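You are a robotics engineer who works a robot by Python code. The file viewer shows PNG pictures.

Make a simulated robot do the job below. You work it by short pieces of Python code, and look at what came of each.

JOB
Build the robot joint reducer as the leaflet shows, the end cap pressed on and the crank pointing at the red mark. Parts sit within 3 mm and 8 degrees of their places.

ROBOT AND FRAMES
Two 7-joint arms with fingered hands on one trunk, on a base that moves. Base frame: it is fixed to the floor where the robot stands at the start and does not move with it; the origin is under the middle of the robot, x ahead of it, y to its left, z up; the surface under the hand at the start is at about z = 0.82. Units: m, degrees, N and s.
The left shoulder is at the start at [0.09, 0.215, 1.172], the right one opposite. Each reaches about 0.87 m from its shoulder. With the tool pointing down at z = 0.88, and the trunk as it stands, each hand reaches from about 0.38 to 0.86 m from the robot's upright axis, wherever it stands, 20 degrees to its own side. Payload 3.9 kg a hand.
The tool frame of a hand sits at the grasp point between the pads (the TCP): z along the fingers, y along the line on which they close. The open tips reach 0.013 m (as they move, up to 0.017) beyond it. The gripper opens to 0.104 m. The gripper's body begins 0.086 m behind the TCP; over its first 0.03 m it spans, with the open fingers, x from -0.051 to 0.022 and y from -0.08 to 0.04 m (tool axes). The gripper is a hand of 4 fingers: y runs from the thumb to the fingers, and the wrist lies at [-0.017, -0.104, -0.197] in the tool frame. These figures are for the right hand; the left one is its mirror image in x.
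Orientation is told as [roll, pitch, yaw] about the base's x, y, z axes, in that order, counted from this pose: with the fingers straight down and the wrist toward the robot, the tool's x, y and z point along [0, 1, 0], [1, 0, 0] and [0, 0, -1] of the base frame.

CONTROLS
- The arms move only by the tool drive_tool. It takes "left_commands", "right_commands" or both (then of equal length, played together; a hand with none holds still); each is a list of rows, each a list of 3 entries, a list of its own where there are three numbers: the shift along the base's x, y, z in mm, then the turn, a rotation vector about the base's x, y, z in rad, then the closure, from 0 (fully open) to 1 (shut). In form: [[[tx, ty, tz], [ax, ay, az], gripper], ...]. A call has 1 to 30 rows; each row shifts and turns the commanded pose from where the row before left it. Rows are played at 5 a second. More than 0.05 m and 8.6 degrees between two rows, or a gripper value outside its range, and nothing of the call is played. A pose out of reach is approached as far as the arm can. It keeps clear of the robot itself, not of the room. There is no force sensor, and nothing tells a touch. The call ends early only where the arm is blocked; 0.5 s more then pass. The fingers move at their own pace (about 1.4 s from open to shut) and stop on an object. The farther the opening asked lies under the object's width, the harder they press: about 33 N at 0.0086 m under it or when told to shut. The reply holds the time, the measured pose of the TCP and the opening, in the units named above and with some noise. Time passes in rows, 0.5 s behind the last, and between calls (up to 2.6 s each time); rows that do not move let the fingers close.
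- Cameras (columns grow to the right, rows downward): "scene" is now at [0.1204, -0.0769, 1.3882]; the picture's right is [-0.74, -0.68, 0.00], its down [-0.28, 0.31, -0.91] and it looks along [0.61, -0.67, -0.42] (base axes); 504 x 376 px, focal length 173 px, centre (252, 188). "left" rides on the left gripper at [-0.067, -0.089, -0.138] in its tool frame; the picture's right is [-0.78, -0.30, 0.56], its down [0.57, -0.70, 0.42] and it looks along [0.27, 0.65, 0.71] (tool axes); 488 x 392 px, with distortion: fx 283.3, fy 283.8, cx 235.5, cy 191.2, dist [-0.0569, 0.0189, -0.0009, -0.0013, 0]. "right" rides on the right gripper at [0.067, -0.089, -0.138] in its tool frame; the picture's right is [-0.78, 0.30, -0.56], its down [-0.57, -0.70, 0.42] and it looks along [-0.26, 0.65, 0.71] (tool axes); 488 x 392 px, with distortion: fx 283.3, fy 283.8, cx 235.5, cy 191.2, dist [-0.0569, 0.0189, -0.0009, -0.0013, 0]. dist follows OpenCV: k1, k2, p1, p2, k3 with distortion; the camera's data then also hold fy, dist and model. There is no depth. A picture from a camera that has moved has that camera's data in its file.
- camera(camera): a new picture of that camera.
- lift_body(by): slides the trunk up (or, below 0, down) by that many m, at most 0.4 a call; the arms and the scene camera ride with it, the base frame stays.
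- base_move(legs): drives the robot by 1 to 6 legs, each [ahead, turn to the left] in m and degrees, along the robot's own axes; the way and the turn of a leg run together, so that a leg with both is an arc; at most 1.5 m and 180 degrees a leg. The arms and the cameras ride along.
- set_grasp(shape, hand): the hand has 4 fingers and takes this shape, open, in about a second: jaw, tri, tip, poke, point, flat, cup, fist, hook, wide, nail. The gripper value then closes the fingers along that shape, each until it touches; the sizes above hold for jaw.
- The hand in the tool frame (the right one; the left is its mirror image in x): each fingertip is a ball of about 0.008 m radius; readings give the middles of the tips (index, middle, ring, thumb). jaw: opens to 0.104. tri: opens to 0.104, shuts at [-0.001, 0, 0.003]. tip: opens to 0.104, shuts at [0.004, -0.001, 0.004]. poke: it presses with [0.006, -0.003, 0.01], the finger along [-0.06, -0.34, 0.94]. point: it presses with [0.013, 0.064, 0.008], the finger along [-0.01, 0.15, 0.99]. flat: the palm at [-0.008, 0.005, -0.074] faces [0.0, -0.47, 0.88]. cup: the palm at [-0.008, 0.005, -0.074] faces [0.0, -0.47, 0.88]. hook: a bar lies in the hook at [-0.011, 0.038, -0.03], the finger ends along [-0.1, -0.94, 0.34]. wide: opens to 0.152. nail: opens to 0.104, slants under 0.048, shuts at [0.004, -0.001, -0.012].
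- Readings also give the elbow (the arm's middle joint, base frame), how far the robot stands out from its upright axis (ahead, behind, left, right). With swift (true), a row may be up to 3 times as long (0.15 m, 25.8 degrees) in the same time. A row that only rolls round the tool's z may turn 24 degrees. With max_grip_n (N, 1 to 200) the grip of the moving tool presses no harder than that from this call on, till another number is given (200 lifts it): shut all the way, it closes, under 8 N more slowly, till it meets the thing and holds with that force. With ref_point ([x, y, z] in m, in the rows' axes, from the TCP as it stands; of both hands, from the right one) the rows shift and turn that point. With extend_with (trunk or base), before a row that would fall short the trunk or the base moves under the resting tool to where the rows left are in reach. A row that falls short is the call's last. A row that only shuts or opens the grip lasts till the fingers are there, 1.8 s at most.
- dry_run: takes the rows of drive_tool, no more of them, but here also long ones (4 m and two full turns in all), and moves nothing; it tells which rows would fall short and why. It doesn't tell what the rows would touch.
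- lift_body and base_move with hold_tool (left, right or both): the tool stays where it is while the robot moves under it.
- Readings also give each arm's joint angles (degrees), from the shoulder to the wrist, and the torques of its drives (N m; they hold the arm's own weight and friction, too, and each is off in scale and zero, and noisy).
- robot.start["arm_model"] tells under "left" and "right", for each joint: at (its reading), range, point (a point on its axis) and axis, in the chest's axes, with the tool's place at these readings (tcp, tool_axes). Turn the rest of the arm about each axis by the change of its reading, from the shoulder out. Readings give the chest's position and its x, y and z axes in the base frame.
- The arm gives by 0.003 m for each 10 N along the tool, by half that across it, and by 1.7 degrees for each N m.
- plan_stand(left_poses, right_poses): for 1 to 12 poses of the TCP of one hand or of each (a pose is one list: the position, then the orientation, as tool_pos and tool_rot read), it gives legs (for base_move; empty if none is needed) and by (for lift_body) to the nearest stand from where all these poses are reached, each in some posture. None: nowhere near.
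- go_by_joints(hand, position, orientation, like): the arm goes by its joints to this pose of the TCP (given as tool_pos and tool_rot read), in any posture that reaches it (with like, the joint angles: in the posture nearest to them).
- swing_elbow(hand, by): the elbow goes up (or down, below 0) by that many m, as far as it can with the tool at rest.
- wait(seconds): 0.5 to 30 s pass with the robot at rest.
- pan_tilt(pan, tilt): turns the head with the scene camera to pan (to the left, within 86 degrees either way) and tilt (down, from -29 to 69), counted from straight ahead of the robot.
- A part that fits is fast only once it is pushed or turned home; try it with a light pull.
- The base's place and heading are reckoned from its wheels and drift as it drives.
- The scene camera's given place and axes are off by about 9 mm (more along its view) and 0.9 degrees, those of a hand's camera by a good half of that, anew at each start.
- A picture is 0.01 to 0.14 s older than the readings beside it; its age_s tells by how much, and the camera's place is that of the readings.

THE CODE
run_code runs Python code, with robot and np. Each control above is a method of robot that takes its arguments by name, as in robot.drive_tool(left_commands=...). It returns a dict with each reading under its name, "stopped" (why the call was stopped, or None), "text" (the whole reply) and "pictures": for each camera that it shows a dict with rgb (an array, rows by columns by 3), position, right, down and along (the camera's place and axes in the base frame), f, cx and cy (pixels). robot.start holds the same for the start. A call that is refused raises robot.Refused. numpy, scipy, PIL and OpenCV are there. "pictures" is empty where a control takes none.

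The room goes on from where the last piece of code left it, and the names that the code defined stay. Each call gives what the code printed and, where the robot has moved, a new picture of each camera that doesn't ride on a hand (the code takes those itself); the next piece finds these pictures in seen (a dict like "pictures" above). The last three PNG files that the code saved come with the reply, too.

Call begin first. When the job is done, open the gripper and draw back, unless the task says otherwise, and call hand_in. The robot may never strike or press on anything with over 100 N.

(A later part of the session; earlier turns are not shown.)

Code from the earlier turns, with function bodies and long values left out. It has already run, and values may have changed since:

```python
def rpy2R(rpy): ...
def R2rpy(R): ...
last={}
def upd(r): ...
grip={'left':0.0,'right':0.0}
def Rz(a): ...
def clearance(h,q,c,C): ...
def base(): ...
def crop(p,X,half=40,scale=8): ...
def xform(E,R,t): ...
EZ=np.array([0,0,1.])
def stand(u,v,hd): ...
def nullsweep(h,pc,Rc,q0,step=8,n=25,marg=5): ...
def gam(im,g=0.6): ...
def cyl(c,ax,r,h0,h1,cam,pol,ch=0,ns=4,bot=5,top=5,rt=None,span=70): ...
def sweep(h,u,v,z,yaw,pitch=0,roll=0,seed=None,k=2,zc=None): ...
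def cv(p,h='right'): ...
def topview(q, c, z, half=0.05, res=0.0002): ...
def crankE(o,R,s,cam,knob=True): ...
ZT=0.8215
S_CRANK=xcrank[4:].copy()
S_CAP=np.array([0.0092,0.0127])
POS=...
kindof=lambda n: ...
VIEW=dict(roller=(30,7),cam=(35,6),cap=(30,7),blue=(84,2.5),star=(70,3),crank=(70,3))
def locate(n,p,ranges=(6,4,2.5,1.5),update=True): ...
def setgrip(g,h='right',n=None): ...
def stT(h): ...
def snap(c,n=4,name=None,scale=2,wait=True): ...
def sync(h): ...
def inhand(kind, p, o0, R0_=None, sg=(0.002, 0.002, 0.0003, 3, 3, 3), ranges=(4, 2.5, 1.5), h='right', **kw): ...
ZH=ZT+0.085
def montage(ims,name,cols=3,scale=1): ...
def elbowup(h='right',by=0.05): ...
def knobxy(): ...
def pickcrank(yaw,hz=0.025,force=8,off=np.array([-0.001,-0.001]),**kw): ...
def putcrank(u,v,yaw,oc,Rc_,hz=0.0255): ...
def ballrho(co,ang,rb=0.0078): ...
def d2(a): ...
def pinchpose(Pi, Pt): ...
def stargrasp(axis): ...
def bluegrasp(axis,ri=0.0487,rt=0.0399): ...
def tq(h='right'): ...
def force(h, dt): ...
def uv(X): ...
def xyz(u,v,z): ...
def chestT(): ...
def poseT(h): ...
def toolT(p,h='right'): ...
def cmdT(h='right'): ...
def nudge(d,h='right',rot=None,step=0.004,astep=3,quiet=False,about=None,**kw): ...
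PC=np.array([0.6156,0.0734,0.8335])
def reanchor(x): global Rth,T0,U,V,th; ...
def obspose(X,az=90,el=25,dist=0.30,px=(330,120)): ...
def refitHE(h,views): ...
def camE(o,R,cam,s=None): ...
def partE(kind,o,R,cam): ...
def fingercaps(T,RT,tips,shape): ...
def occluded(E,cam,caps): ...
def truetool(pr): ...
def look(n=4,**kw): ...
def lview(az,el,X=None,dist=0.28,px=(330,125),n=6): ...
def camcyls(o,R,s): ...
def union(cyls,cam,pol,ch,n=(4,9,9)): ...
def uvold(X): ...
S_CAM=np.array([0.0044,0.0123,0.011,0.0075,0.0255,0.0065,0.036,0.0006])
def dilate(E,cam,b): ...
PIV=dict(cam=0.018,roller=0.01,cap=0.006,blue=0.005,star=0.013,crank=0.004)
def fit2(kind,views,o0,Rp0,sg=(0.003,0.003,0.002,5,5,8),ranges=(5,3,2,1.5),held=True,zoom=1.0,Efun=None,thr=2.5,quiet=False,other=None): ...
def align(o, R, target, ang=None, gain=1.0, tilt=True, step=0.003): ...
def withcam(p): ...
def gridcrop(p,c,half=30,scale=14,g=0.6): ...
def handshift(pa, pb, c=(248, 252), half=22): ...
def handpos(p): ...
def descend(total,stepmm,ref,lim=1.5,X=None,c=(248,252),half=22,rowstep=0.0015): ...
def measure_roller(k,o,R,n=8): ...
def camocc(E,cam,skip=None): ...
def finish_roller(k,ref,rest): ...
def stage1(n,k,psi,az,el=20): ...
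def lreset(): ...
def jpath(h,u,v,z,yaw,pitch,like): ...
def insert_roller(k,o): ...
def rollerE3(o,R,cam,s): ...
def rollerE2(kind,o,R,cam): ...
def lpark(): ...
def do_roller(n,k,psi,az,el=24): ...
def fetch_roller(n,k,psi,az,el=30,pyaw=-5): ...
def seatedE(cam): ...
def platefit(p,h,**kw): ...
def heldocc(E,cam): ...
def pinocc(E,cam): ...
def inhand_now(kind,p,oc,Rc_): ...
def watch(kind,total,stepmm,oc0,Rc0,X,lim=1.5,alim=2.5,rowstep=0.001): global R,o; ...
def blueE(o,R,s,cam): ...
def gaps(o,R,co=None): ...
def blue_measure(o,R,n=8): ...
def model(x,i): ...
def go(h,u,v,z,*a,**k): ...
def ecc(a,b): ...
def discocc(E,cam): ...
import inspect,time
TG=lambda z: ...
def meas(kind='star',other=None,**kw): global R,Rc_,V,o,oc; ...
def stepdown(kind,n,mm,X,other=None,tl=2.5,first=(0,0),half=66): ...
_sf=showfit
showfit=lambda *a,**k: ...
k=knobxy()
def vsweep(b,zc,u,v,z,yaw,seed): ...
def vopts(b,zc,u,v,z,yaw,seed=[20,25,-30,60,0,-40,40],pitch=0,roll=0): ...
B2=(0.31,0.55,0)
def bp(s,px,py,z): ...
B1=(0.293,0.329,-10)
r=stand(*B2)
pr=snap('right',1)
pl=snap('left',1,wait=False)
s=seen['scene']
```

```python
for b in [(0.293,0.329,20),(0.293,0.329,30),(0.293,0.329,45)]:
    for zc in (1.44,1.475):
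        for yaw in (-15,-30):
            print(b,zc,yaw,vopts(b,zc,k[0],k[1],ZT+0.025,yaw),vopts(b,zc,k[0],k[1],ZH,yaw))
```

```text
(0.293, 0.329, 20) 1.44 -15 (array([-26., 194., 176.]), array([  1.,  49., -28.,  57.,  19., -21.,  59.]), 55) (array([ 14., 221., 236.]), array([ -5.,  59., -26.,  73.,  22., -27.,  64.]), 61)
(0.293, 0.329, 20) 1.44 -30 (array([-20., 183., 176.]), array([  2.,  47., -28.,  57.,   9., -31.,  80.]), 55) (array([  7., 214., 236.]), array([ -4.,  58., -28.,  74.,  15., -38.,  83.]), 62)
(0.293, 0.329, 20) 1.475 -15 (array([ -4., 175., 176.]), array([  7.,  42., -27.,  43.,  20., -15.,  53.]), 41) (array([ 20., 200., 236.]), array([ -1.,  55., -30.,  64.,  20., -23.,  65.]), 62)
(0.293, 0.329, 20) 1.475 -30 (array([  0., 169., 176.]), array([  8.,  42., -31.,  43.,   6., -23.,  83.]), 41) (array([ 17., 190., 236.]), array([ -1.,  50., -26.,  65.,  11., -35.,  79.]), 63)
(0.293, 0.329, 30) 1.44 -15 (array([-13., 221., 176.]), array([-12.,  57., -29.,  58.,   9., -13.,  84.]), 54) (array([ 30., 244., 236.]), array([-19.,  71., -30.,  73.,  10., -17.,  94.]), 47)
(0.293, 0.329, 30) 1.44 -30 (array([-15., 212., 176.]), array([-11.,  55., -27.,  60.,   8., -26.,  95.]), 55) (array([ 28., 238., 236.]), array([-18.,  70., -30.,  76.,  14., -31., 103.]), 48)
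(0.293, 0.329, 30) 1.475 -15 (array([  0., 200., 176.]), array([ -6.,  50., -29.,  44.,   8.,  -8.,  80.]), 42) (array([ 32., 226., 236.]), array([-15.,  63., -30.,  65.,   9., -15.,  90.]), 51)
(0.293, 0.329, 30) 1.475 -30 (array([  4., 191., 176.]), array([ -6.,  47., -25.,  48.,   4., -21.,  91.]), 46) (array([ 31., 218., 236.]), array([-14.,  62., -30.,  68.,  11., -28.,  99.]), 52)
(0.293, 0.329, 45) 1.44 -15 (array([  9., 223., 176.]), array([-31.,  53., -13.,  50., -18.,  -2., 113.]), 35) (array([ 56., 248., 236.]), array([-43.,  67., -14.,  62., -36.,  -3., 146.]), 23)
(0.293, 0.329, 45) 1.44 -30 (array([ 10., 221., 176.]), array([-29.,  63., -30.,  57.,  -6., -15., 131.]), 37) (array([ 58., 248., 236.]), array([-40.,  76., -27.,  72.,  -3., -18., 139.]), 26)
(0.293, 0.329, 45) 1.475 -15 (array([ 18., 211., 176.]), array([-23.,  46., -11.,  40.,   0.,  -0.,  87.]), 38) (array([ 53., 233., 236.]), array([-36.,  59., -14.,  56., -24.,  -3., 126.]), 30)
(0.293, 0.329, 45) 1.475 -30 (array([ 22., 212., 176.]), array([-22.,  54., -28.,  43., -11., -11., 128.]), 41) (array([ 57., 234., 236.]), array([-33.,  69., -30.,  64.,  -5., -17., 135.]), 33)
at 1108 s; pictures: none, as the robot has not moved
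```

```python
r=upd(robot.base_move(legs=[[-0.08,0]])); print(r['stopped'],base())
def vall(b,zc,u,v,z,yaw,seed=[20,25,-30,60,0,-40,40],pitch=0,roll=0):
    c0,C0=chestT(); b0=base(); Rd=Rz(b[2]-b0[2]); c=np.r_[b[0],b[1],0]+Rd@(c0-np.r_[b0[0],b0[1],0]); c[2]=zc; C=Rd@C0
    L=nullsweep('right',C.T@(np.array([u,v,z])-c),C.T@rpy2R([roll,pitch,yaw]),seed,step=10)
    L.sort(key=lambda q:-q[2])
    return [(int(q[2]),int(clearance('right',q,c,C)[0]*1000)) for q in L[::2]]
for b,zc,yaw in [((0.335,-0.14,30),1.385,0),((0.335,-0.14,30),1.45,0),((0.293,0.329,45),1.475,-15),((0.293,0.329,60),1.475,-15),((0.293,0.329,60),1.475,0),((0.33,0.25,45),1.475,0),((0.33,0.1,45),1.475,0)]:
    print(b,zc,yaw,vall(b,zc,k[0],k[1],ZT+0.025,yaw))
for roll in (-15,-25):
    print('roll',roll,rpy2R([roll,0,-25])[:,2].round(2),vall(B1,1.386,k[0],k[1],ZT+0.025,-25,roll=roll))
```

```text
None [ 0.2908  0.3327 86.1373]
(0.335, -0.14, 30) 1.385 0 [(8, -40), (-3, -30), (-14, -29), (-25, -46), (-35, -27), (-47, -9), (-59, 18), (-72, 49), (-86, 79), (-100, 99), (-113, 108), (-127, 108), (-140, 108)]
(0.335, -0.14, 30) 1.45 0 [(18, -41), (7, -46), (-6, -37), (-18, -26), (-31, -35), (-43, -22), (-56, 8), (-70, 40), (-84, 71), (-98, 91), (-112, 102), (-126, 108), (-139, 108)]
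(0.293, 0.329, 45) 1.475 -15 [(142, 102), (131, 99), (117, 91), (110, 87), (103, 82), (96, 77), (89, 71), (81, 65), (74, 59), (67, 53), (60, 47), (53, 42), (46, 35), (40, 29), (33, 23), (27, 19), (20, 16), (14, 15), (9, 14), (4, 15), (0, 15), (-3, 12), (-6, 14), (-9, 15), (-10, 16), (-11, 16)]
(0.293, 0.329, 60) 1.475 -15 [(142, 61), (130, 56), (116, 52), (109, 50), (102, 48), (95, 47), (88, 46), (81, 45), (75, 44), (67, 56), (60, 52), (53, 49), (46, 46), (38, 45), (31, 44), (24, 45), (17, 46), (11, 47), (6, 35), (2, 36), (0, 37), (-2, 39), (-3, 40), (-4, 42)]
(0.293, 0.329, 60) 1.475 0 []
(0.33, 0.25, 45) 1.475 0 [(132, 100), (119, 88), (107, 31), (100, 20), (93, 9), (86, -1), (79, -11), (72, -22), (65, 19), (58, 9), (52, 0), (45, -9), (39, -15), (33, -17), (27, -15), (22, -11), (17, -7), (13, -3), (8, 5), (4, 9), (1, 11), (-1, 12), (-3, 13), (-4, 13), (-5, 13), (-5, 13)]
(0.33, 0.1, 45) 1.475 0 [(139, 100), (127, 85), (115, 70), (101, 55), (88, 35), (74, 13), (61, -8), (49, -30), (37, -41), (26, -37), (16, -34), (7, -28), (0, -19), (-8, -5), (-17, 12), (-26, 32), (-37, 53), (-49, 71), (-62, 85), (-76, 96), (-89, 105)]
roll -15 [-0.11 -0.23 -0.97] [(0, 51), (-12, 47), (-26, 39), (-41, 29), (-55, 19), (-70, 11), (-85, 10), (-101, 15), (-116, 26), (-131, 38), (-142, 47)]
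roll -25 [-0.18 -0.38 -0.91] []
at 1110 s; pictures: scene
```

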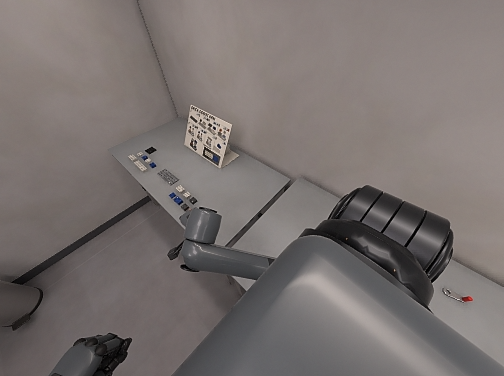

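```python
r=upd(robot.base_move(legs=[[0,float(-10-base()[2])]])); print(r['stopped'],base()); upd(robot.pan_tilt(pan=-25,tilt=55)); sync('right'); sync('left'); stT('right'); stT('left')
go('right',0.68,0.11,0.97,-12,step=0.02)
upd(robot.set_grasp(shape='tri',hand='right')); grip['right']=0; setgrip(0.0); setgrip(0.62); print(last['right_fingertips'],last['right_gripper_width'])
go('right',0.65,0.07,0.93,-12,step=0.02)
p=snap('right',name='r.png'); showfit=_sf; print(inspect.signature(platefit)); f=platefit(p,'right',ranges=(14,9,5,3,1.5),sp=0.01,sr=0.02); showfit(f); print(type(f), [type(a) for a in f] if isinstance(f,tuple) else f.keys())
```

```text
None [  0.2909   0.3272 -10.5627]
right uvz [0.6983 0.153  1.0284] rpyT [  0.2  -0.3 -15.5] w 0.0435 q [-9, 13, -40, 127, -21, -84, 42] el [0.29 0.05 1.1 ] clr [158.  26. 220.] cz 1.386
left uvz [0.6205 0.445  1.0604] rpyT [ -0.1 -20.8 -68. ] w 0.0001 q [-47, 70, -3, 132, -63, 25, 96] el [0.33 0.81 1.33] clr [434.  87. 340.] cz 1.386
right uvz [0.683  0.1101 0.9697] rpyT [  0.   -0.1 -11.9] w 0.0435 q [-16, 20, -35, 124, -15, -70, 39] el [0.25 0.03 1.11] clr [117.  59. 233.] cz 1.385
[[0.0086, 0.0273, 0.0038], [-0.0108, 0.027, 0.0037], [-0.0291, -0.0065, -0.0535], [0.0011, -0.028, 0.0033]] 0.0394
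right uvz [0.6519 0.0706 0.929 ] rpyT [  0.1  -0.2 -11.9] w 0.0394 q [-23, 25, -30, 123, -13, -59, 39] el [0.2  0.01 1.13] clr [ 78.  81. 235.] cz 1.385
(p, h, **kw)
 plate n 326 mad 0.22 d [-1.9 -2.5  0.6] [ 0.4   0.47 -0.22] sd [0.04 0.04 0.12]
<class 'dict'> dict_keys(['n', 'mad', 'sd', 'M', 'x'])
at 1122 s; pictures: scene, r.png
```

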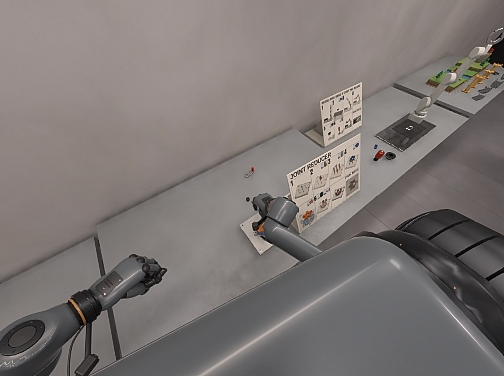

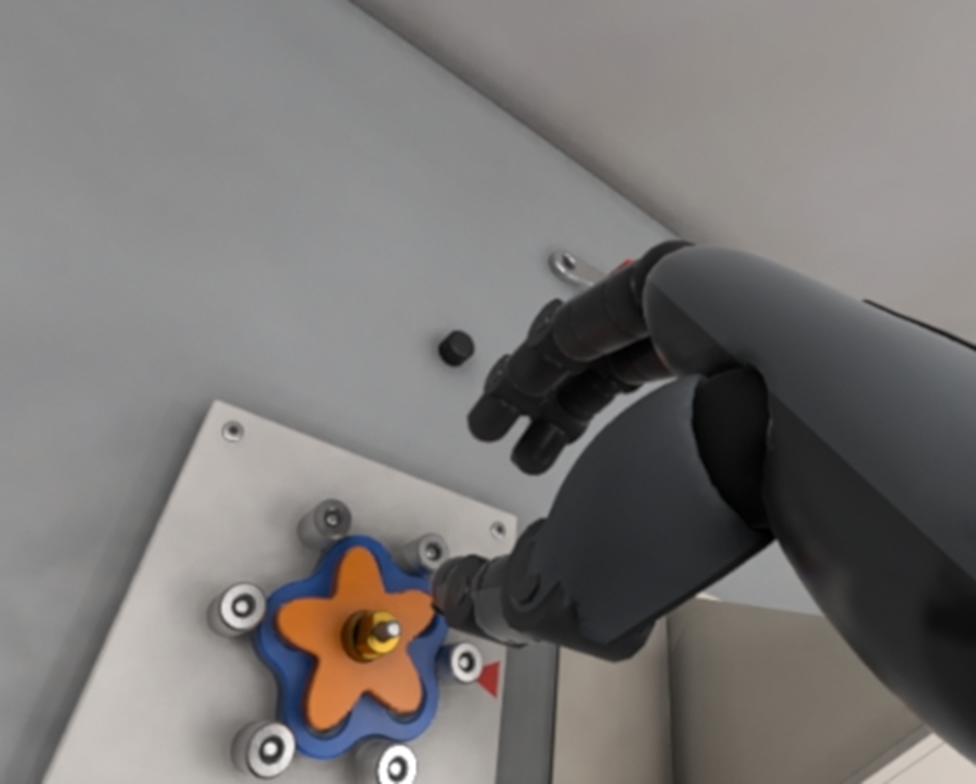

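```python
x=f['x'].copy(); print(x); x[:3]-=np.array([0.0006,0.0,0]); x[2]=0; x[5]*=1
reanchor(x); sync('right'); sync('left')
p=snap('right'); showfit(platefit(p,'right',ranges=(5,3,1.5),sp=0.003,sr=0.005))
go('right',0.80,0.09,0.93,-20,step=0.025); elbowup(by=-0.1)
go('right',0.87,0.04,0.92,-25,0,-15,step=0.02); elbowup(by=-0.1)
p=snap('right',name='r.png'); im,o=locate('crank',p); montage([im],'m.png'); k=knobxy(); print(k)
for z in (ZH-0.02,ZT+0.025):
    for yaw,roll in ((-25,-15),(-30,-15),(-30,-12)): print(z,yaw,roll,vall(base(),1.386,k[0],k[1],z,yaw,roll=roll))
```

```text
[-0.0019 -0.0025  0.0006  0.007   0.0083 -0.0038]
 plate n 322 mad 0.22 d [0.8 0.  0.6] [0.32 0.4  0.01] sd [0.04 0.04 0.12]
right uvz [0.7994 0.089  0.9309] rpyT [ -0.1   0.2 -20.2] w 0.0394 q [4, 12, -30, 97, -13, -68, 45] el [0.36 0.04 1.1 ] clr [112.  89. 215.] cz 1.385
right uvz [0.7977 0.09   0.9312] rpyT [ -0.1   0.1 -20.1] w 0.0394 q [2, 3, -24, 96, -18, -66, 37] el [0.35 0.08 1.1 ] clr [122.  64. 213.] cz 1.386
right uvz [0.8702 0.0393 0.9196] rpyT [-15.    0.1 -25.1] w 0.0394 q [24, 12, -34, 73, -14, -72, 52] el [0.46 0.03 1.13] clr [ 92.  86. 229.] cz 1.385
right uvz [0.8687 0.0403 0.9206] rpyT [-15.1   0.2 -25.1] w 0.0394 q [22, 8, -29, 72, -19, -71, 48] el [0.45 0.05 1.13] clr [105.  72. 226.] cz 1.386
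crank at [  0.9176  -0.0422 -80.8152] moved [-1.8 -0.9  0.4] n 54 mad 0.22 in tool [-25.3  79.6 108.2]
[ 0.9248 -0.0869]
0.8865 -25 -15 [(139, 110), (131, 109), (119, 107), (106, 104), (93, 101), (78, 96), (64, 91), (49, 84), (34, 77), (19, 66), (4, 53), (-9, 37), (-23, 21), (-38, 7), (-52, 0), (-66, 1), (-81, 13), (-96, 29), (-111, 47), (-126, 64), (-140, 78)]
0.8865 -30 -15 [(135, 113), (125, 112), (113, 109), (100, 106), (86, 102), (72, 98), (57, 93), (42, 87), (28, 77), (13, 65), (-1, 52), (-15, 38), (-29, 24), (-43, 12), (-58, 7), (-72, 11), (-87, 23), (-102, 39), (-117, 56), (-131, 73), (-141, 84)]
0.8865 -30 -12 [(140, 110), (133, 109), (121, 107), (108, 104), (95, 101), (80, 96), (66, 91), (51, 85), (36, 78), (21, 67), (6, 54), (-7, 39), (-21, 23), (-35, 9), (-50, 0), (-64, 1), (-79, 12), (-94, 28), (-108, 46), (-123, 63), (-138, 78)]
0.8465 -25 -15 [(125, 84), (116, 81), (102, 77), (88, 73), (74, 69), (60, 66), (46, 63), (31, 59), (17, 55), (3, 50), (-11, 42), (-25, 33), (-40, 22), (-55, 12), (-70, 5), (-85, 5), (-100, 12), (-115, 24), (-131, 37), (-142, 47)]
0.8465 -30 -15 [(-28, 50), (-40, 39), (-54, 29), (-69, 20), (-84, 17), (-99, 21), (-114, 30), (-129, 42), (-142, 53)]
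0.8465 -30 -12 [(126, 81), (118, 79), (104, 74), (90, 70), (76, 67), (61, 64), (47, 61), (33, 58), (19, 55), (5, 50), (-9, 43), (-23, 35), (-38, 24), (-53, 14), (-67, 7), (-82, 6), (-98, 12), (-113, 23), (-128, 36), (-142, 49)]
at 1128 s; pictures: scene, r.png, m.png
```

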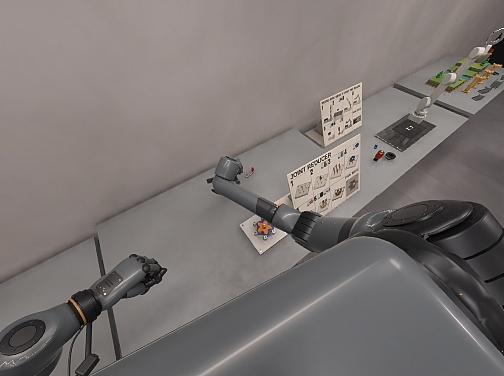

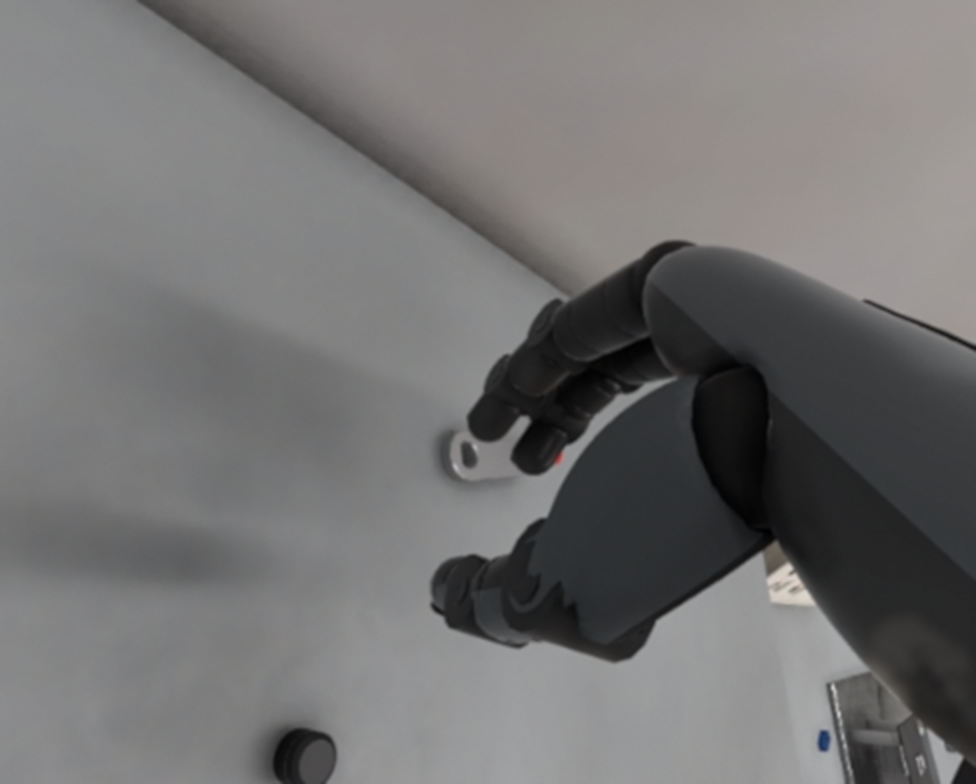

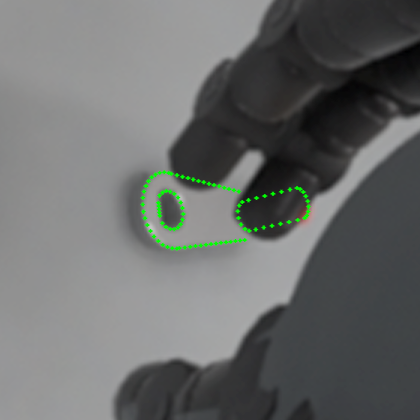

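```python
YW,RL=-30,-15
def leanpos(z_tcp,off=(-0.001,-0.001)):
    RT=rpy2R([RL,0,YW]); k=knobxy()
    # knob axis passes the point between the tips (tool z = +4 mm)
    d=RT@np.array([off[0],off[1],0.004]); return k[0]-d[0],k[1]-d[1],z_tcp
u_,v_,z_=leanpos(ZT+0.05)
go('right',0.90,-0.02,ZT+0.055,YW,0,RL,step=0.015); elbowup(by=-0.1)
p=snap('right'); im1,o=locate('crank',p); u_,v_,z_=leanpos(ZT+0.048)
go('right',u_-0.008,v_+0.022,z_,YW,0,RL,step=0.012,minclr=25); elbowup(by=-0.1)
p=snap('right',name='r.png'); im2,o=locate('crank',p); montage([im1,im2],'m.png')
```

```text
right uvz [ 0.8979 -0.0204  0.8757] rpyT [-15.4   0.  -29.9] w 0.0394 q [31, 12, -34, 52, -12, -61, 57] el [0.49 0.03 1.15] clr [ 58.  96. 203.] cz 1.385
right uvz [ 0.8982 -0.0207  0.8759] rpyT [-15.3   0.1 -29.9] w 0.0394 q [30, 7, -24, 50, -20, -60, 52] el [0.49 0.05 1.15] clr [ 71.  81. 203.] cz 1.384
crank at [  0.9177  -0.041  -81.2312] moved [ 0.1  1.1 -0.4] n 75 mad 0.31 in tool [ 6.3 27.3 54.7]
right uvz [ 0.9174 -0.0622  0.8695] rpyT [-15.1   0.  -29.8] w 0.0394 q [36, 9, -23, 38, -16, -52, 51] el [0.51 0.05 1.17] clr [ 46. 100. 197.] cz 1.384
right uvz [ 0.9176 -0.0622  0.8694] rpyT [-15.2  -0.  -29.8] w 0.0394 q [37, 9, -24, 38, -16, -52, 52] el [0.52 0.05 1.17] clr [ 46. 100. 196.] cz 1.384
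crank at [  0.9182  -0.0415 -81.9262] moved [ 0.4 -0.5 -0.7] n 94 mad 0.3 in tool [30.5 -8.9 40.3]
at 1134 s; pictures: scene, r.png, m.png
```

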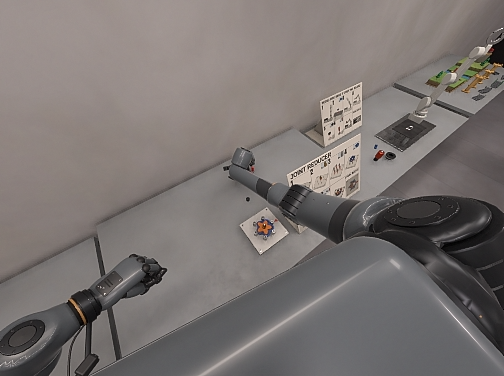

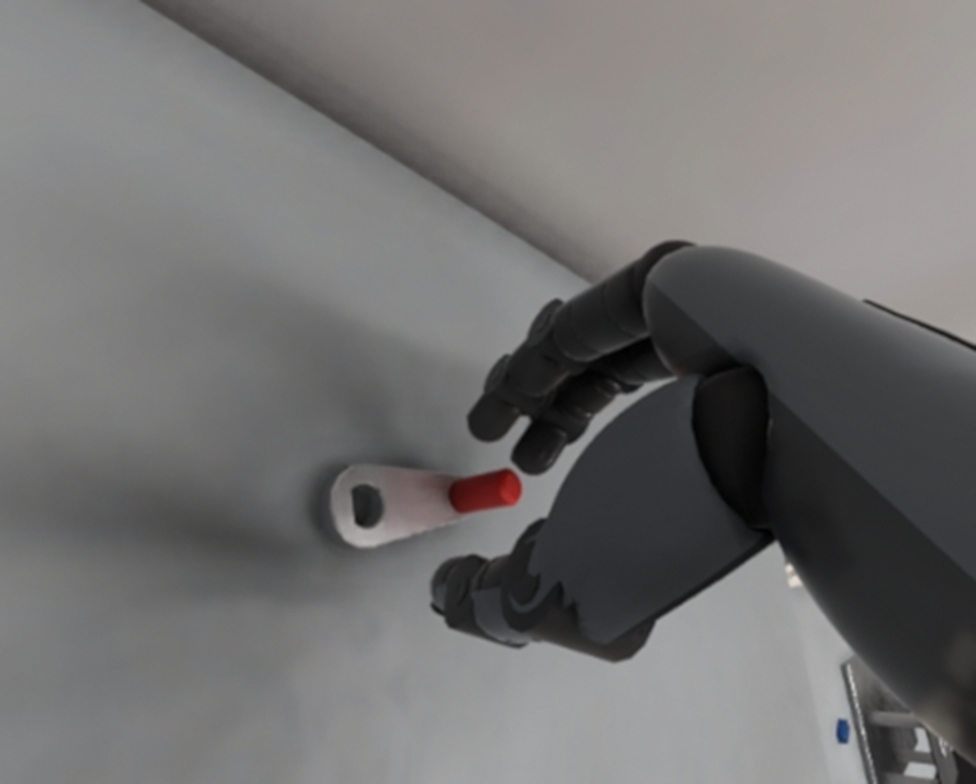

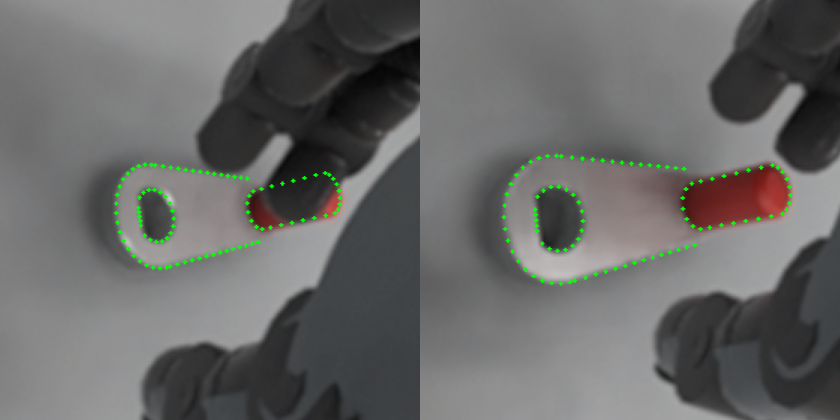

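```python
u_,v_,z_=leanpos(ZT+0.025); print(u_,v_,z_)
go('right',u_-0.002,v_+0.006,ZT+0.038,YW,0,RL,step=0.006,minclr=25)
go('right',u_,v_,z_,YW,0,RL,step=0.005,minclr=25)
p=snap('right',name='r.png'); im2,o=locate('crank',p,ranges=(3,2,1.5)); T,RT=toolT(p)
e=RT.T@(np.r_[knobxy(),(T+RT@np.array([0,0,0.004]))[2]]-T); print('knob in tool',e*1000); montage([im2],'m.png')
```

```text
0.9263937744550755 -0.08509614160684104 0.8465
right uvz [ 0.9233 -0.0794  0.8594] rpyT [-15.2   0.1 -29.9] w 0.0394 q [41, 9, -24, 28, -15, -46, 53] el [0.53 0.05 1.19] clr [ 40. 110. 187.] cz 1.384
right uvz [ 0.9256 -0.0849  0.8468] rpyT [-15.2   0.  -29.8] w 0.0394 q [47, 7, -28, 14, -14, -39, 57] el [0.56 0.06 1.21] clr [ 46. 120. 174.] cz 1.384
crank at [  0.918   -0.0415 -81.8356] moved [-0.2 -0.   0.1] n 97 mad 0.25 in tool [ 39.7 -27.9  15.4]
knob in tool [-0.3628 -0.0886  4.0992]
at 1136 s; pictures: scene, r.png, m.png
```

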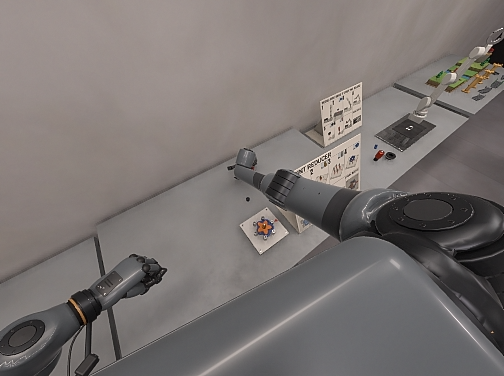

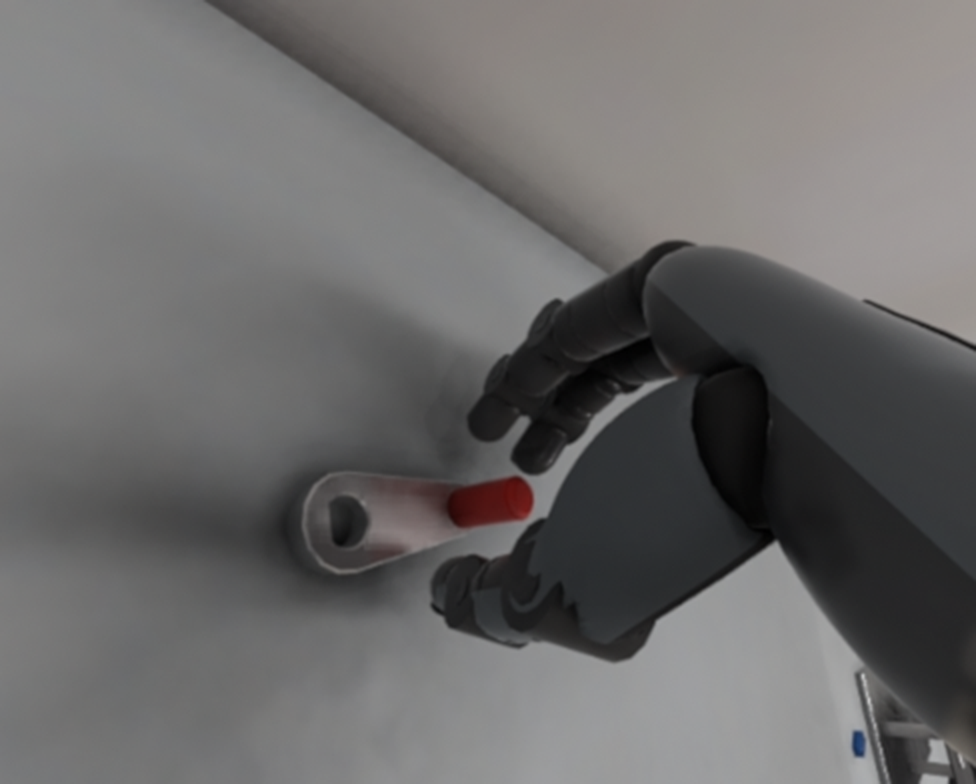

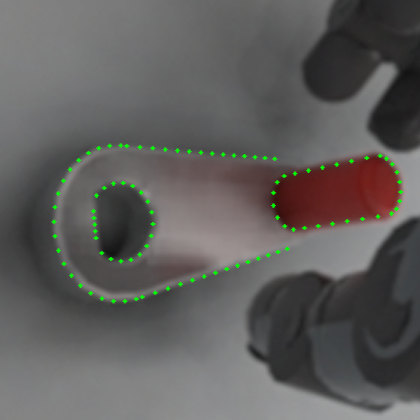

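```python
Rin=RT.T@Rz(POS['crank'][2]); o_in=o.copy()
setgrip(0.8); setgrip(1.0,n=8); upd(robot.wait(seconds=0.8)); print(last['right_gripper_width'])
nudge([-0.001,0.002,0.006],step=0.003,quiet=True); nudge([-0.003,0.010,0.006],step=0.004,quiet=True); stT('right')
p=snap('right',name='r.png'); oc,Rc_,im=inhand('crank',p,o_in,Rin,sg=(0.005,0.005,0.003,6,6,8),ranges=(14,9,5,3,1.5))
print((cmdT()[1]@Rc_).round(3)); montage([im],'m.png')
```

```text
0.0076
right uvz [ 0.9214 -0.0741  0.8581] rpyT [-15.3   0.  -30. ] w 0.0076 q [40, 8, -24, 29, -16, -47, 53] el [0.53 0.05 1.19] clr [ 43. 107. 185.] cz 1.384
 in hand [ 39.6 -26.3  17. ] rot [ 0.7 -3.   3.3] sd [0.1 0.3 0.5 0.7 0.6 0.3] n 66 mad 0.2
[[ 0.082  0.996  0.021]
 [-0.996  0.081  0.043]
 [ 0.041 -0.025  0.999]]
at 1143 s; pictures: scene, r.png, m.png
```

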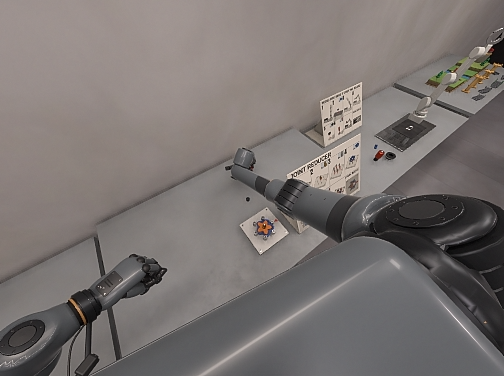

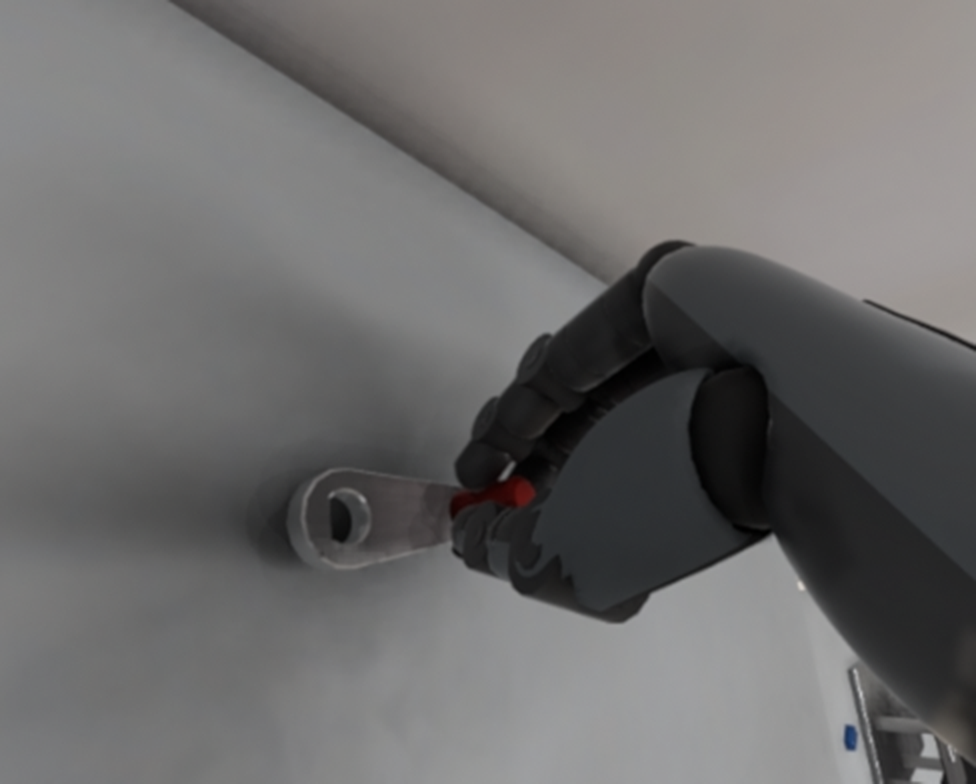

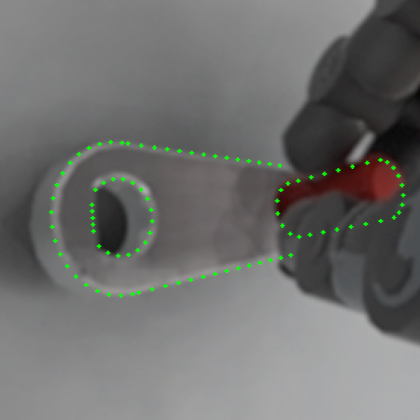

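```python
go('right',0.90,-0.02,ZT+0.052,YW,0,RL,step=0.01,minclr=25,quiet=True)
go('right',0.86,0.05,0.92,YW,0,RL,step=0.015,minclr=25)
p=snap('right'); oc,Rc_,im=inhand('crank',p,oc,Rc_,sg=(0.003,0.003,0.003,4,4,4),ranges=(5,3,1.5))
Rtool=Rz(-88)@Rc_.T; print('tool rpy for level crank',R2rpy(Rtool)); Tf=PC+[0,0,0.0265]-Rtool@oc; print(Tf)
rp=R2rpy(Rtool); sweep('right',*Tf,rp[2],rp[1],rp[0]); sweep('right',*(Tf+[0,0,0.04]),rp[2],rp[1],rp[0])
print([j['range'] for j in robot.start['arm_model']['right']['joints']] if 'joints' in robot.start['arm_model']['right'] else robot.start['arm_model']['right'].keys())
```

```text
right uvz [0.8598 0.0501 0.92  ] rpyT [-15.2  -0.  -29.8] w 0.0076 q [24, 12, -37, 73, -15, -77, 58] el [0.46 0.04 1.13] clr [102.  84. 229.] cz 1.385
 in hand [ 39.2 -26.   19.6] rot [-2.1 -0.   0.4] sd [0.4 0.6 1.4 1.4 1.3 0.3] n 24 mad 0.16
tool rpy for level crank [-12.2417   2.285  -32.7172]
[0.62   0.0301 0.8864]
    [-25.   9. -27. 111. -36. -68.  47.] el [0.21 0.09 1.11] clr [ 47.  69. 207.]
    [-20.  21. -34. 112. -29. -73.  58.] el [0.22 0.03 1.12] clr [ 47.  91. 211.]
    [-15.  33. -42. 113. -23. -77.  69.] el [ 0.24 -0.03  1.14] clr [ 47. 101. 219.]
    [  2.  51. -61. 117. -11. -82.  89.] el [ 0.3  -0.11  1.19] clr [ 47. 120. 219.]
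    [ 24.  61. -85. 119.  -1. -82. 107.] el [ 0.38 -0.15  1.24] clr [ 47. 130. 219.]
    [  48.   62. -111.  121.    7.  -79.  123.] el [ 0.45 -0.15  1.3 ] clr [ 47. 136. 219.]
    [  71.   54. -135.  122.   14.  -74.  140.] el [ 0.52 -0.12  1.35] clr [ 47. 139. 219.]
    [-25.   9. -28. 118. -35. -74.  43.] el [0.21 0.09 1.11] clr [ 40.  58. 220.]
    [-21.  22. -33. 119. -28. -79.  54.] el [0.22 0.03 1.12] clr [ 40.  70. 224.]
    [-15.  34. -40. 121. -22. -83.  65.] el [ 0.24 -0.03  1.14] clr [ 40.  83. 236.]
    [  1.  53. -58. 124.  -9. -86.  86.] el [ 0.3  -0.12  1.19] clr [ 40. 106. 259.]
    [ 23.  65. -81. 127.   1. -85. 104.] el [ 0.37 -0.16  1.26] clr [ 40. 115. 259.]
    [  48.   67. -107.  128.    8.  -82.  119.] el [ 0.43 -0.17  1.31] clr [ 40. 122. 259.]
    [  72.   61. -132.  129.   15.  -77.  135.] el [ 0.5  -0.14  1.37] clr [ 40. 128. 259.]
dict_keys(['at', 'range', 'point', 'axis', 'slides', 'tcp', 'tool_axes'])
at 1147 s; pictures: scene
```

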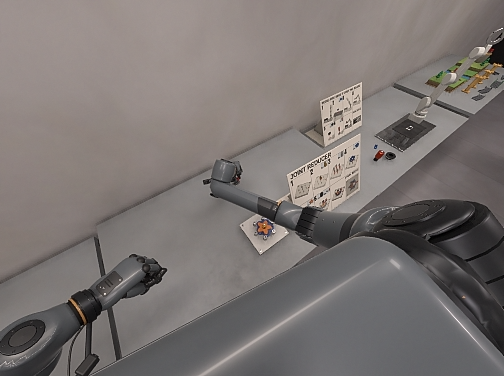

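```python
print(robot.start['arm_model']['right']['range']); print(S_CAM,S_CRANK,S_CAP,VIEW,PIV)
go('right',0.75,0.06,0.935,rp[2],rp[1],rp[0],step=0.02)
go('right',0.655,0.035,0.93,rp[2],rp[1],rp[0],step=0.02)
lpark(); pl=lview(90,20,X=PC+[0,0,0.04],dist=0.26); stT('left')
V=look(); montage([gam(crop(cv(V[0]),PC+[0,0,0.035],40,8)[0],0.7),gam(crop(cv(V[1],'left'),PC+[0,0,0.035],40,8)[0],0.7),V[0]['rgb'].astype(np.uint8),V[1]['rgb'].astype(np.uint8)],'m.png')
```

```text
[[-66.0, 170.0], [-23.0, 147.0], [-147.0, 147.0], [2.0, 144.0], [-164.0, 164.0], [-115.0, 115.0], [-172.0, 172.0]]
[0.0044 0.0123 0.011  0.0075 0.0255 0.0065 0.036  0.0006] [0.0453 0.0139 0.0093 0.0072 0.0059 0.0327 0.007  0.0058] [0.0092 0.0127] {'roller': (30, 7), 'cam': (35, 6), 'cap': (30, 7), 'blue': (84, 2.5), 'star': (70, 3), 'crank': (70, 3)} {'cam': 0.018, 'roller': 0.011, 'cap': 0.006, 'blue': 0.005, 'star': 0.013, 'crank': 0.004}
right uvz [0.7474 0.0601 0.9365] rpyT [-12.6   2.2 -32.7] w 0.0059 q [5, 17, -37, 100, -20, -86, 57] el [0.36 0.02 1.11] clr [121. 104. 219.] cz 1.386
right uvz [0.6539 0.0356 0.9277] rpyT [-12.7   2.4 -32.8] w 0.0059 q [-12, 25, -37, 115, -23, -83, 58] el [ 0.26 -0.    1.12] clr [ 59.  88. 222.] cz 1.385
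 plate n 240 mad 0.23 d [2.3 0.6 0.3] [0.29 0.21 0.06] sd [0.04 0.17 0.08]
left uvz [0.7006 0.1793 0.8779] rpyT [ -0.1 -28.2 -82.6] w 0.0001 q [8, 22, -46, 74, -74, 30, 82] el [0.48 0.61 1.12] clr [217. 118. 135.] cz 1.386
 plate n 192 mad 0.66 d [ 0.6 -0.2 -1. ] [-0.   -0.19  0.63] sd [0.06 0.11 0.22]
 plate n 245 mad 0.24 d [2.3 0.8 0.3] [0.31 0.21 0.06] sd [0.04 0.17 0.08]
at 1155 s; pictures: scene, m.png
```

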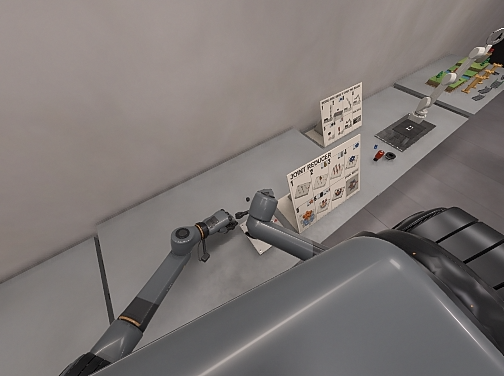

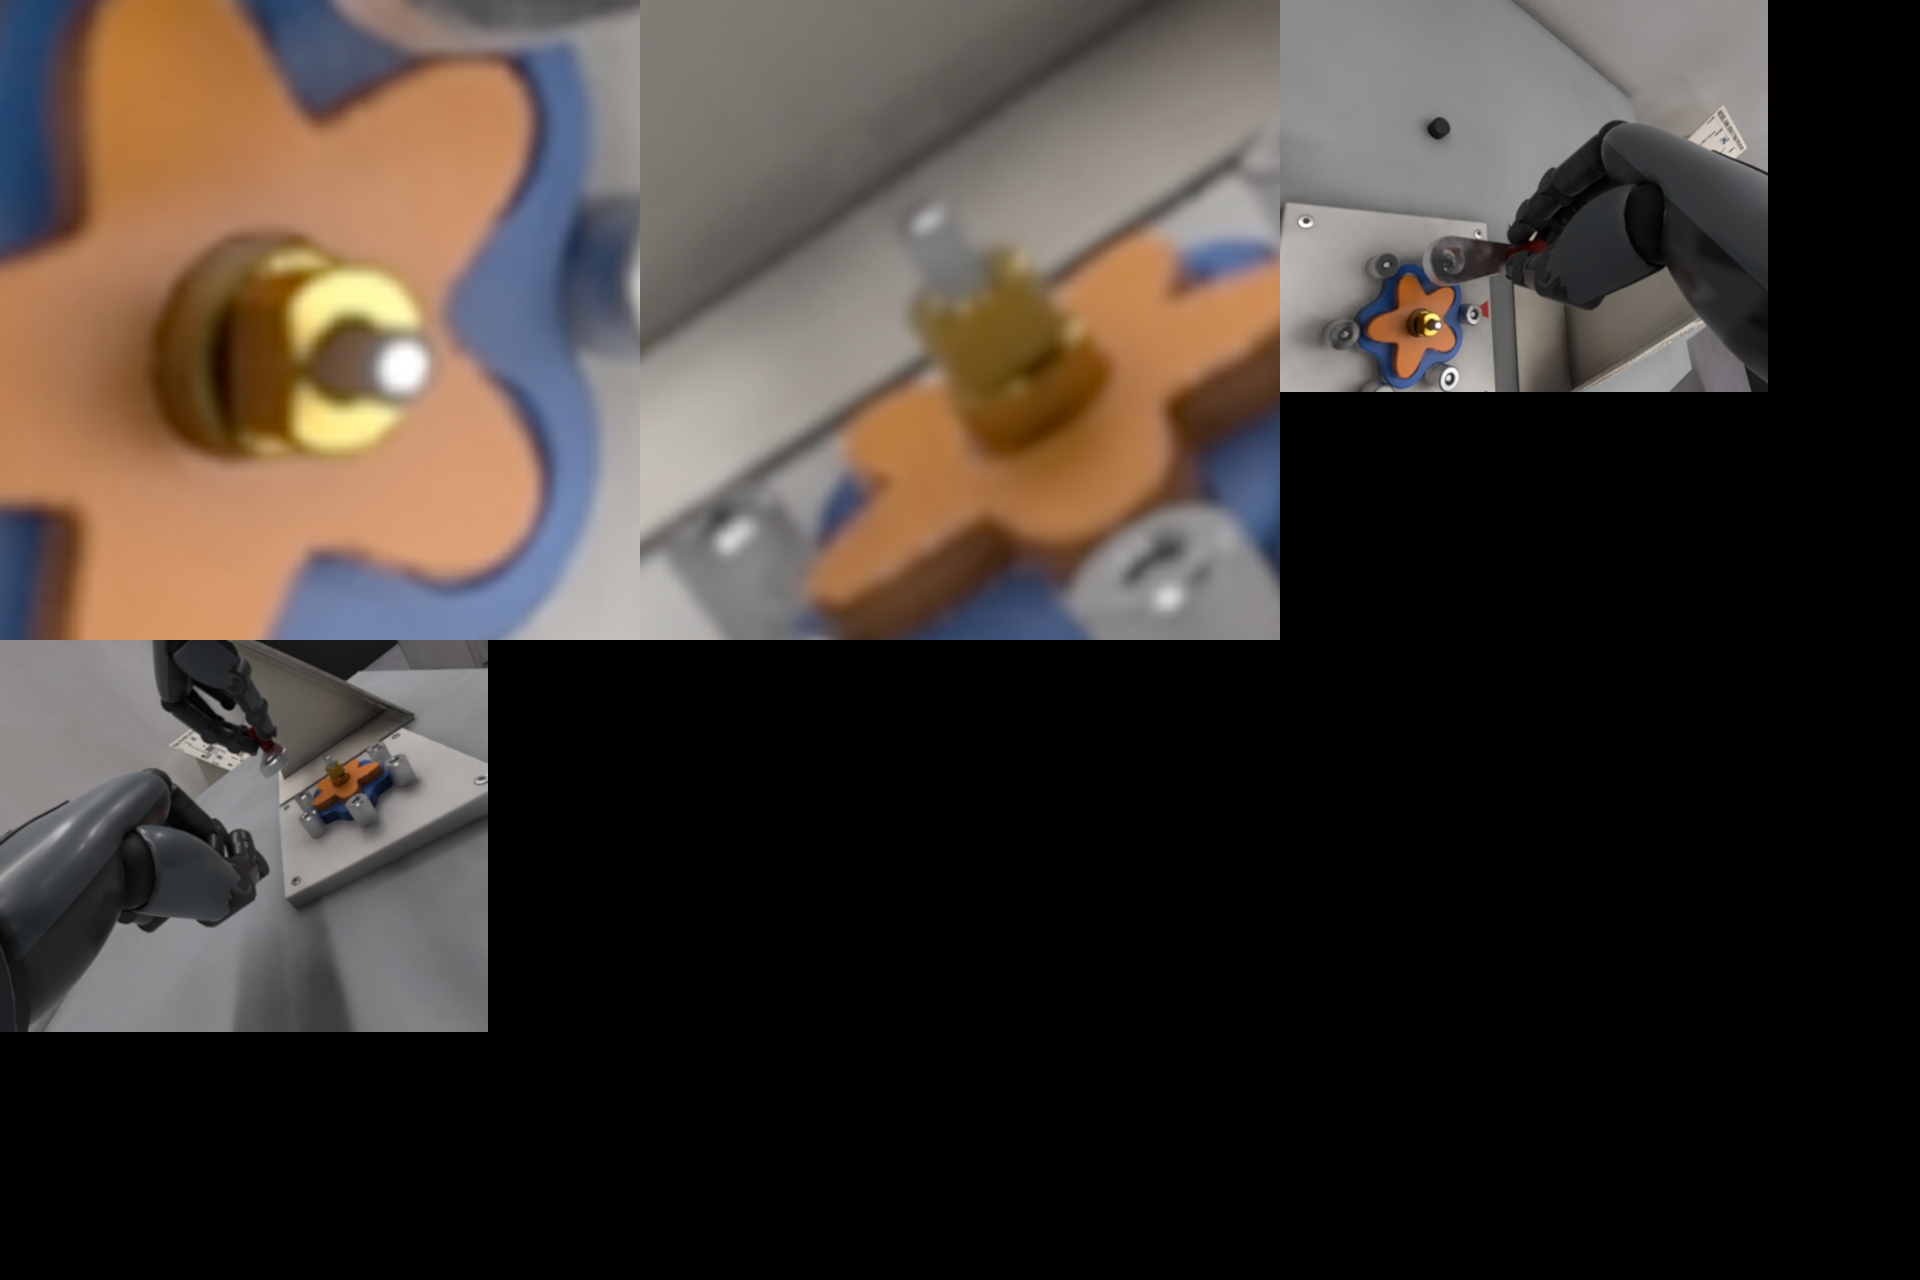

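```python
pr=snap('right',6,name='r.png'); f=platefit(pr,'right',ranges=(10,6,4,2.5,1.5),sp=0.004,sr=0.005); showfit(f); V[0]=pr
print(last['right_fingertips'],last['right_gripper_width'])
T,RT=truetool(pr); o,R,ims=fit2('crank',V,T+RT@oc,RT@Rc_,sg=(0.004,0.004,0.004,8,8,8),ranges=(8,5,3,1.5))
tv=topview(withcam(pr),PC[:2],PC[2]+0.0372,0.014,0.00005)
montage(ims+[tv if not isinstance(tv,tuple) else tv[0]],'m.png')
```

```text
plate n 289 mad 0.33 d [2.9 0.4 0.3] [ 0.15 -0.05 -0.02] sd [0.03 0.07 0.14]
[[0.007, 0.0076, 0.0041], [-0.0102, 0.0111, 0.0038], [-0.03, -0.0037, -0.0651], [-0.0004, -0.0124, 0.0028]] 0.0059
  crank rel plate mm [35.61  5.87 67.88] tilt [3.7 1.7] ang -87.6 n [24, 50] mad 0.17 sd [0.25 0.48 0.44 0.19 0.44 0.24] nuis [-0.  -0.   0.1 -0.1 -0.  -0.1 -1.4 -0.3]
at 1155 s; pictures: scene, r.png, m.png
```

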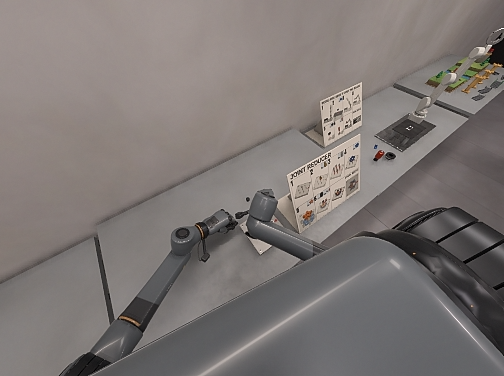

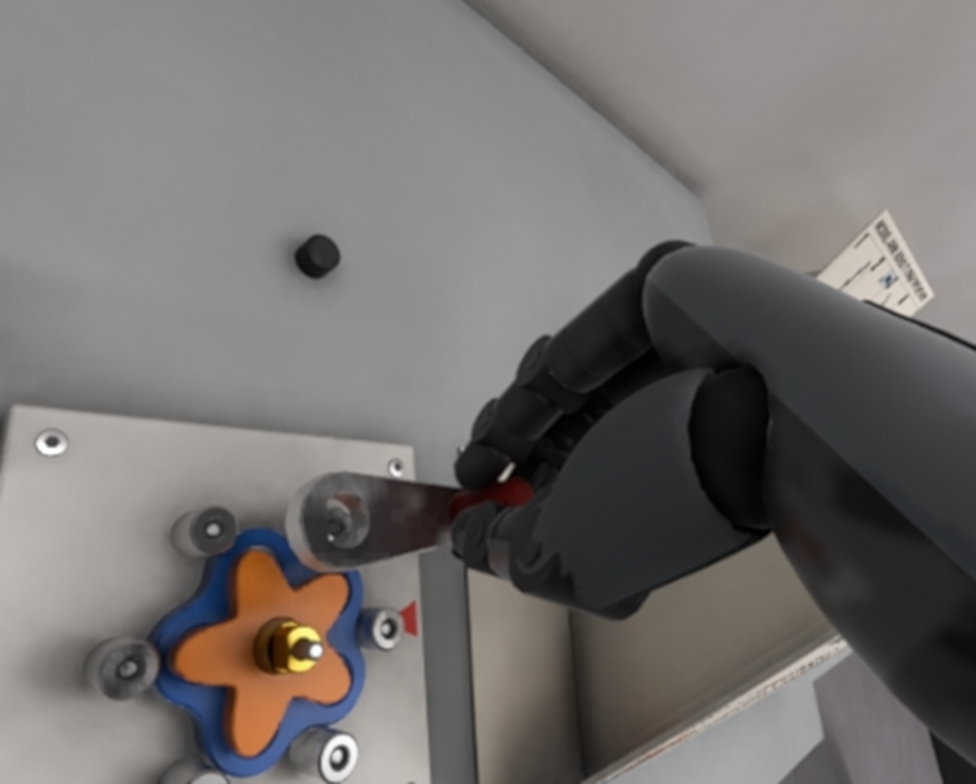

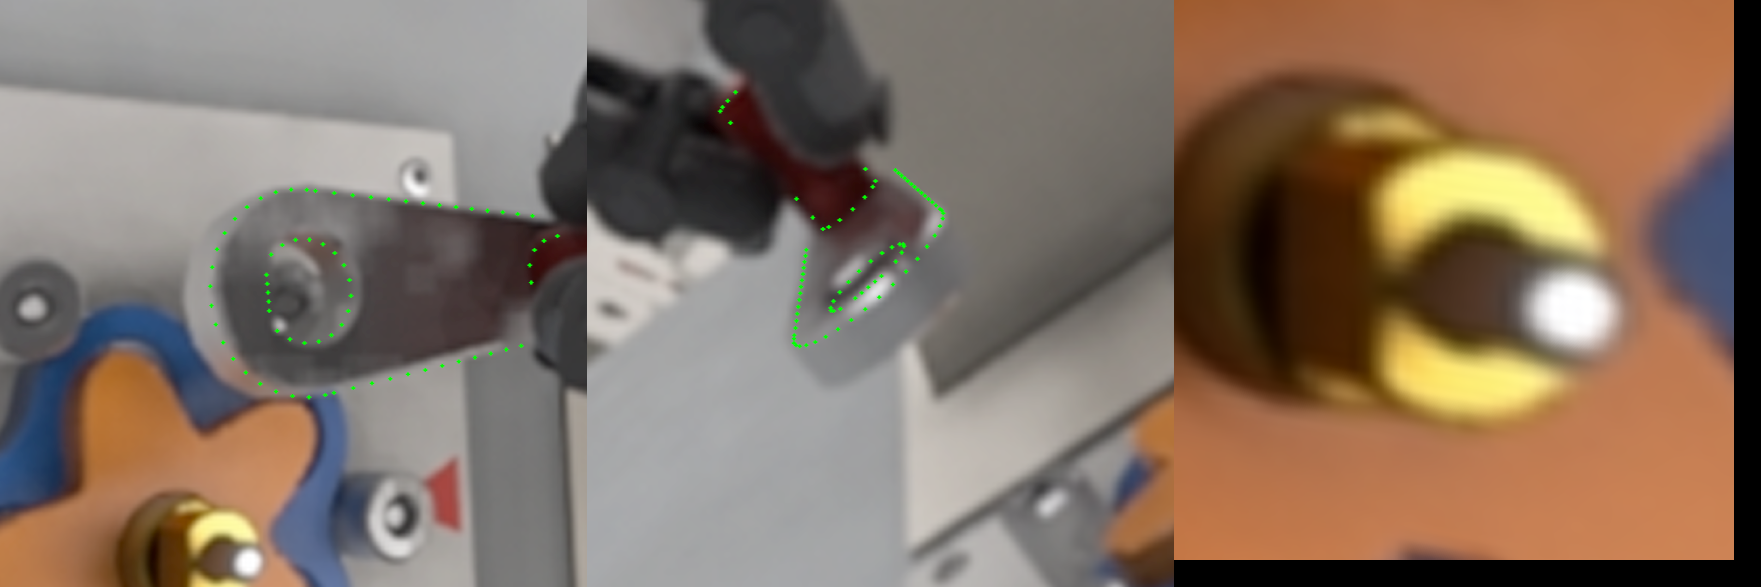

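```python
def crankE2(kind,o,R,cam):
    L,ra,rb,t,rk,hk,rh,fl=S_CRANK; c=R.T@(cam-o)
    E=crankE(np.zeros(3),np.eye(3),S_CRANK,c); n0=20+28+16+5; E[:n0,9]=0
    el=np.degrees(np.arcsin(c[2]/np.linalg.norm(c)))
    if el<35: E[48:n0,10]=-1; E[5:15,10]=-1
    H=cyl(np.zeros(3),EZ,ra,0,t,c,0,0,5,15,0,span=80)
    H[H[:,0]>0.0025,10]=-1
    if el>35: H[:10,10]=-1
    return xform(np.vstack([E,H]),R,o)
o,R,ims=fit2('crank',V,o,R,sg=(0.004,0.004,0.004,8,8,8),ranges=(3,2,1.5),Efun=crankE2); montage(ims,'m.png')
```

```text
  crank rel plate mm [35.92  5.4  67.94] tilt [5.  1.5] ang -89.1 n [78, 69] mad 0.31 sd [0.23 0.42 0.41 0.22 0.34 0.18] nuis [-0.  -0.2  0.1  0.3  0.4 -0.3 -3.4 -0.3]
at 1155 s; pictures: m.png
```

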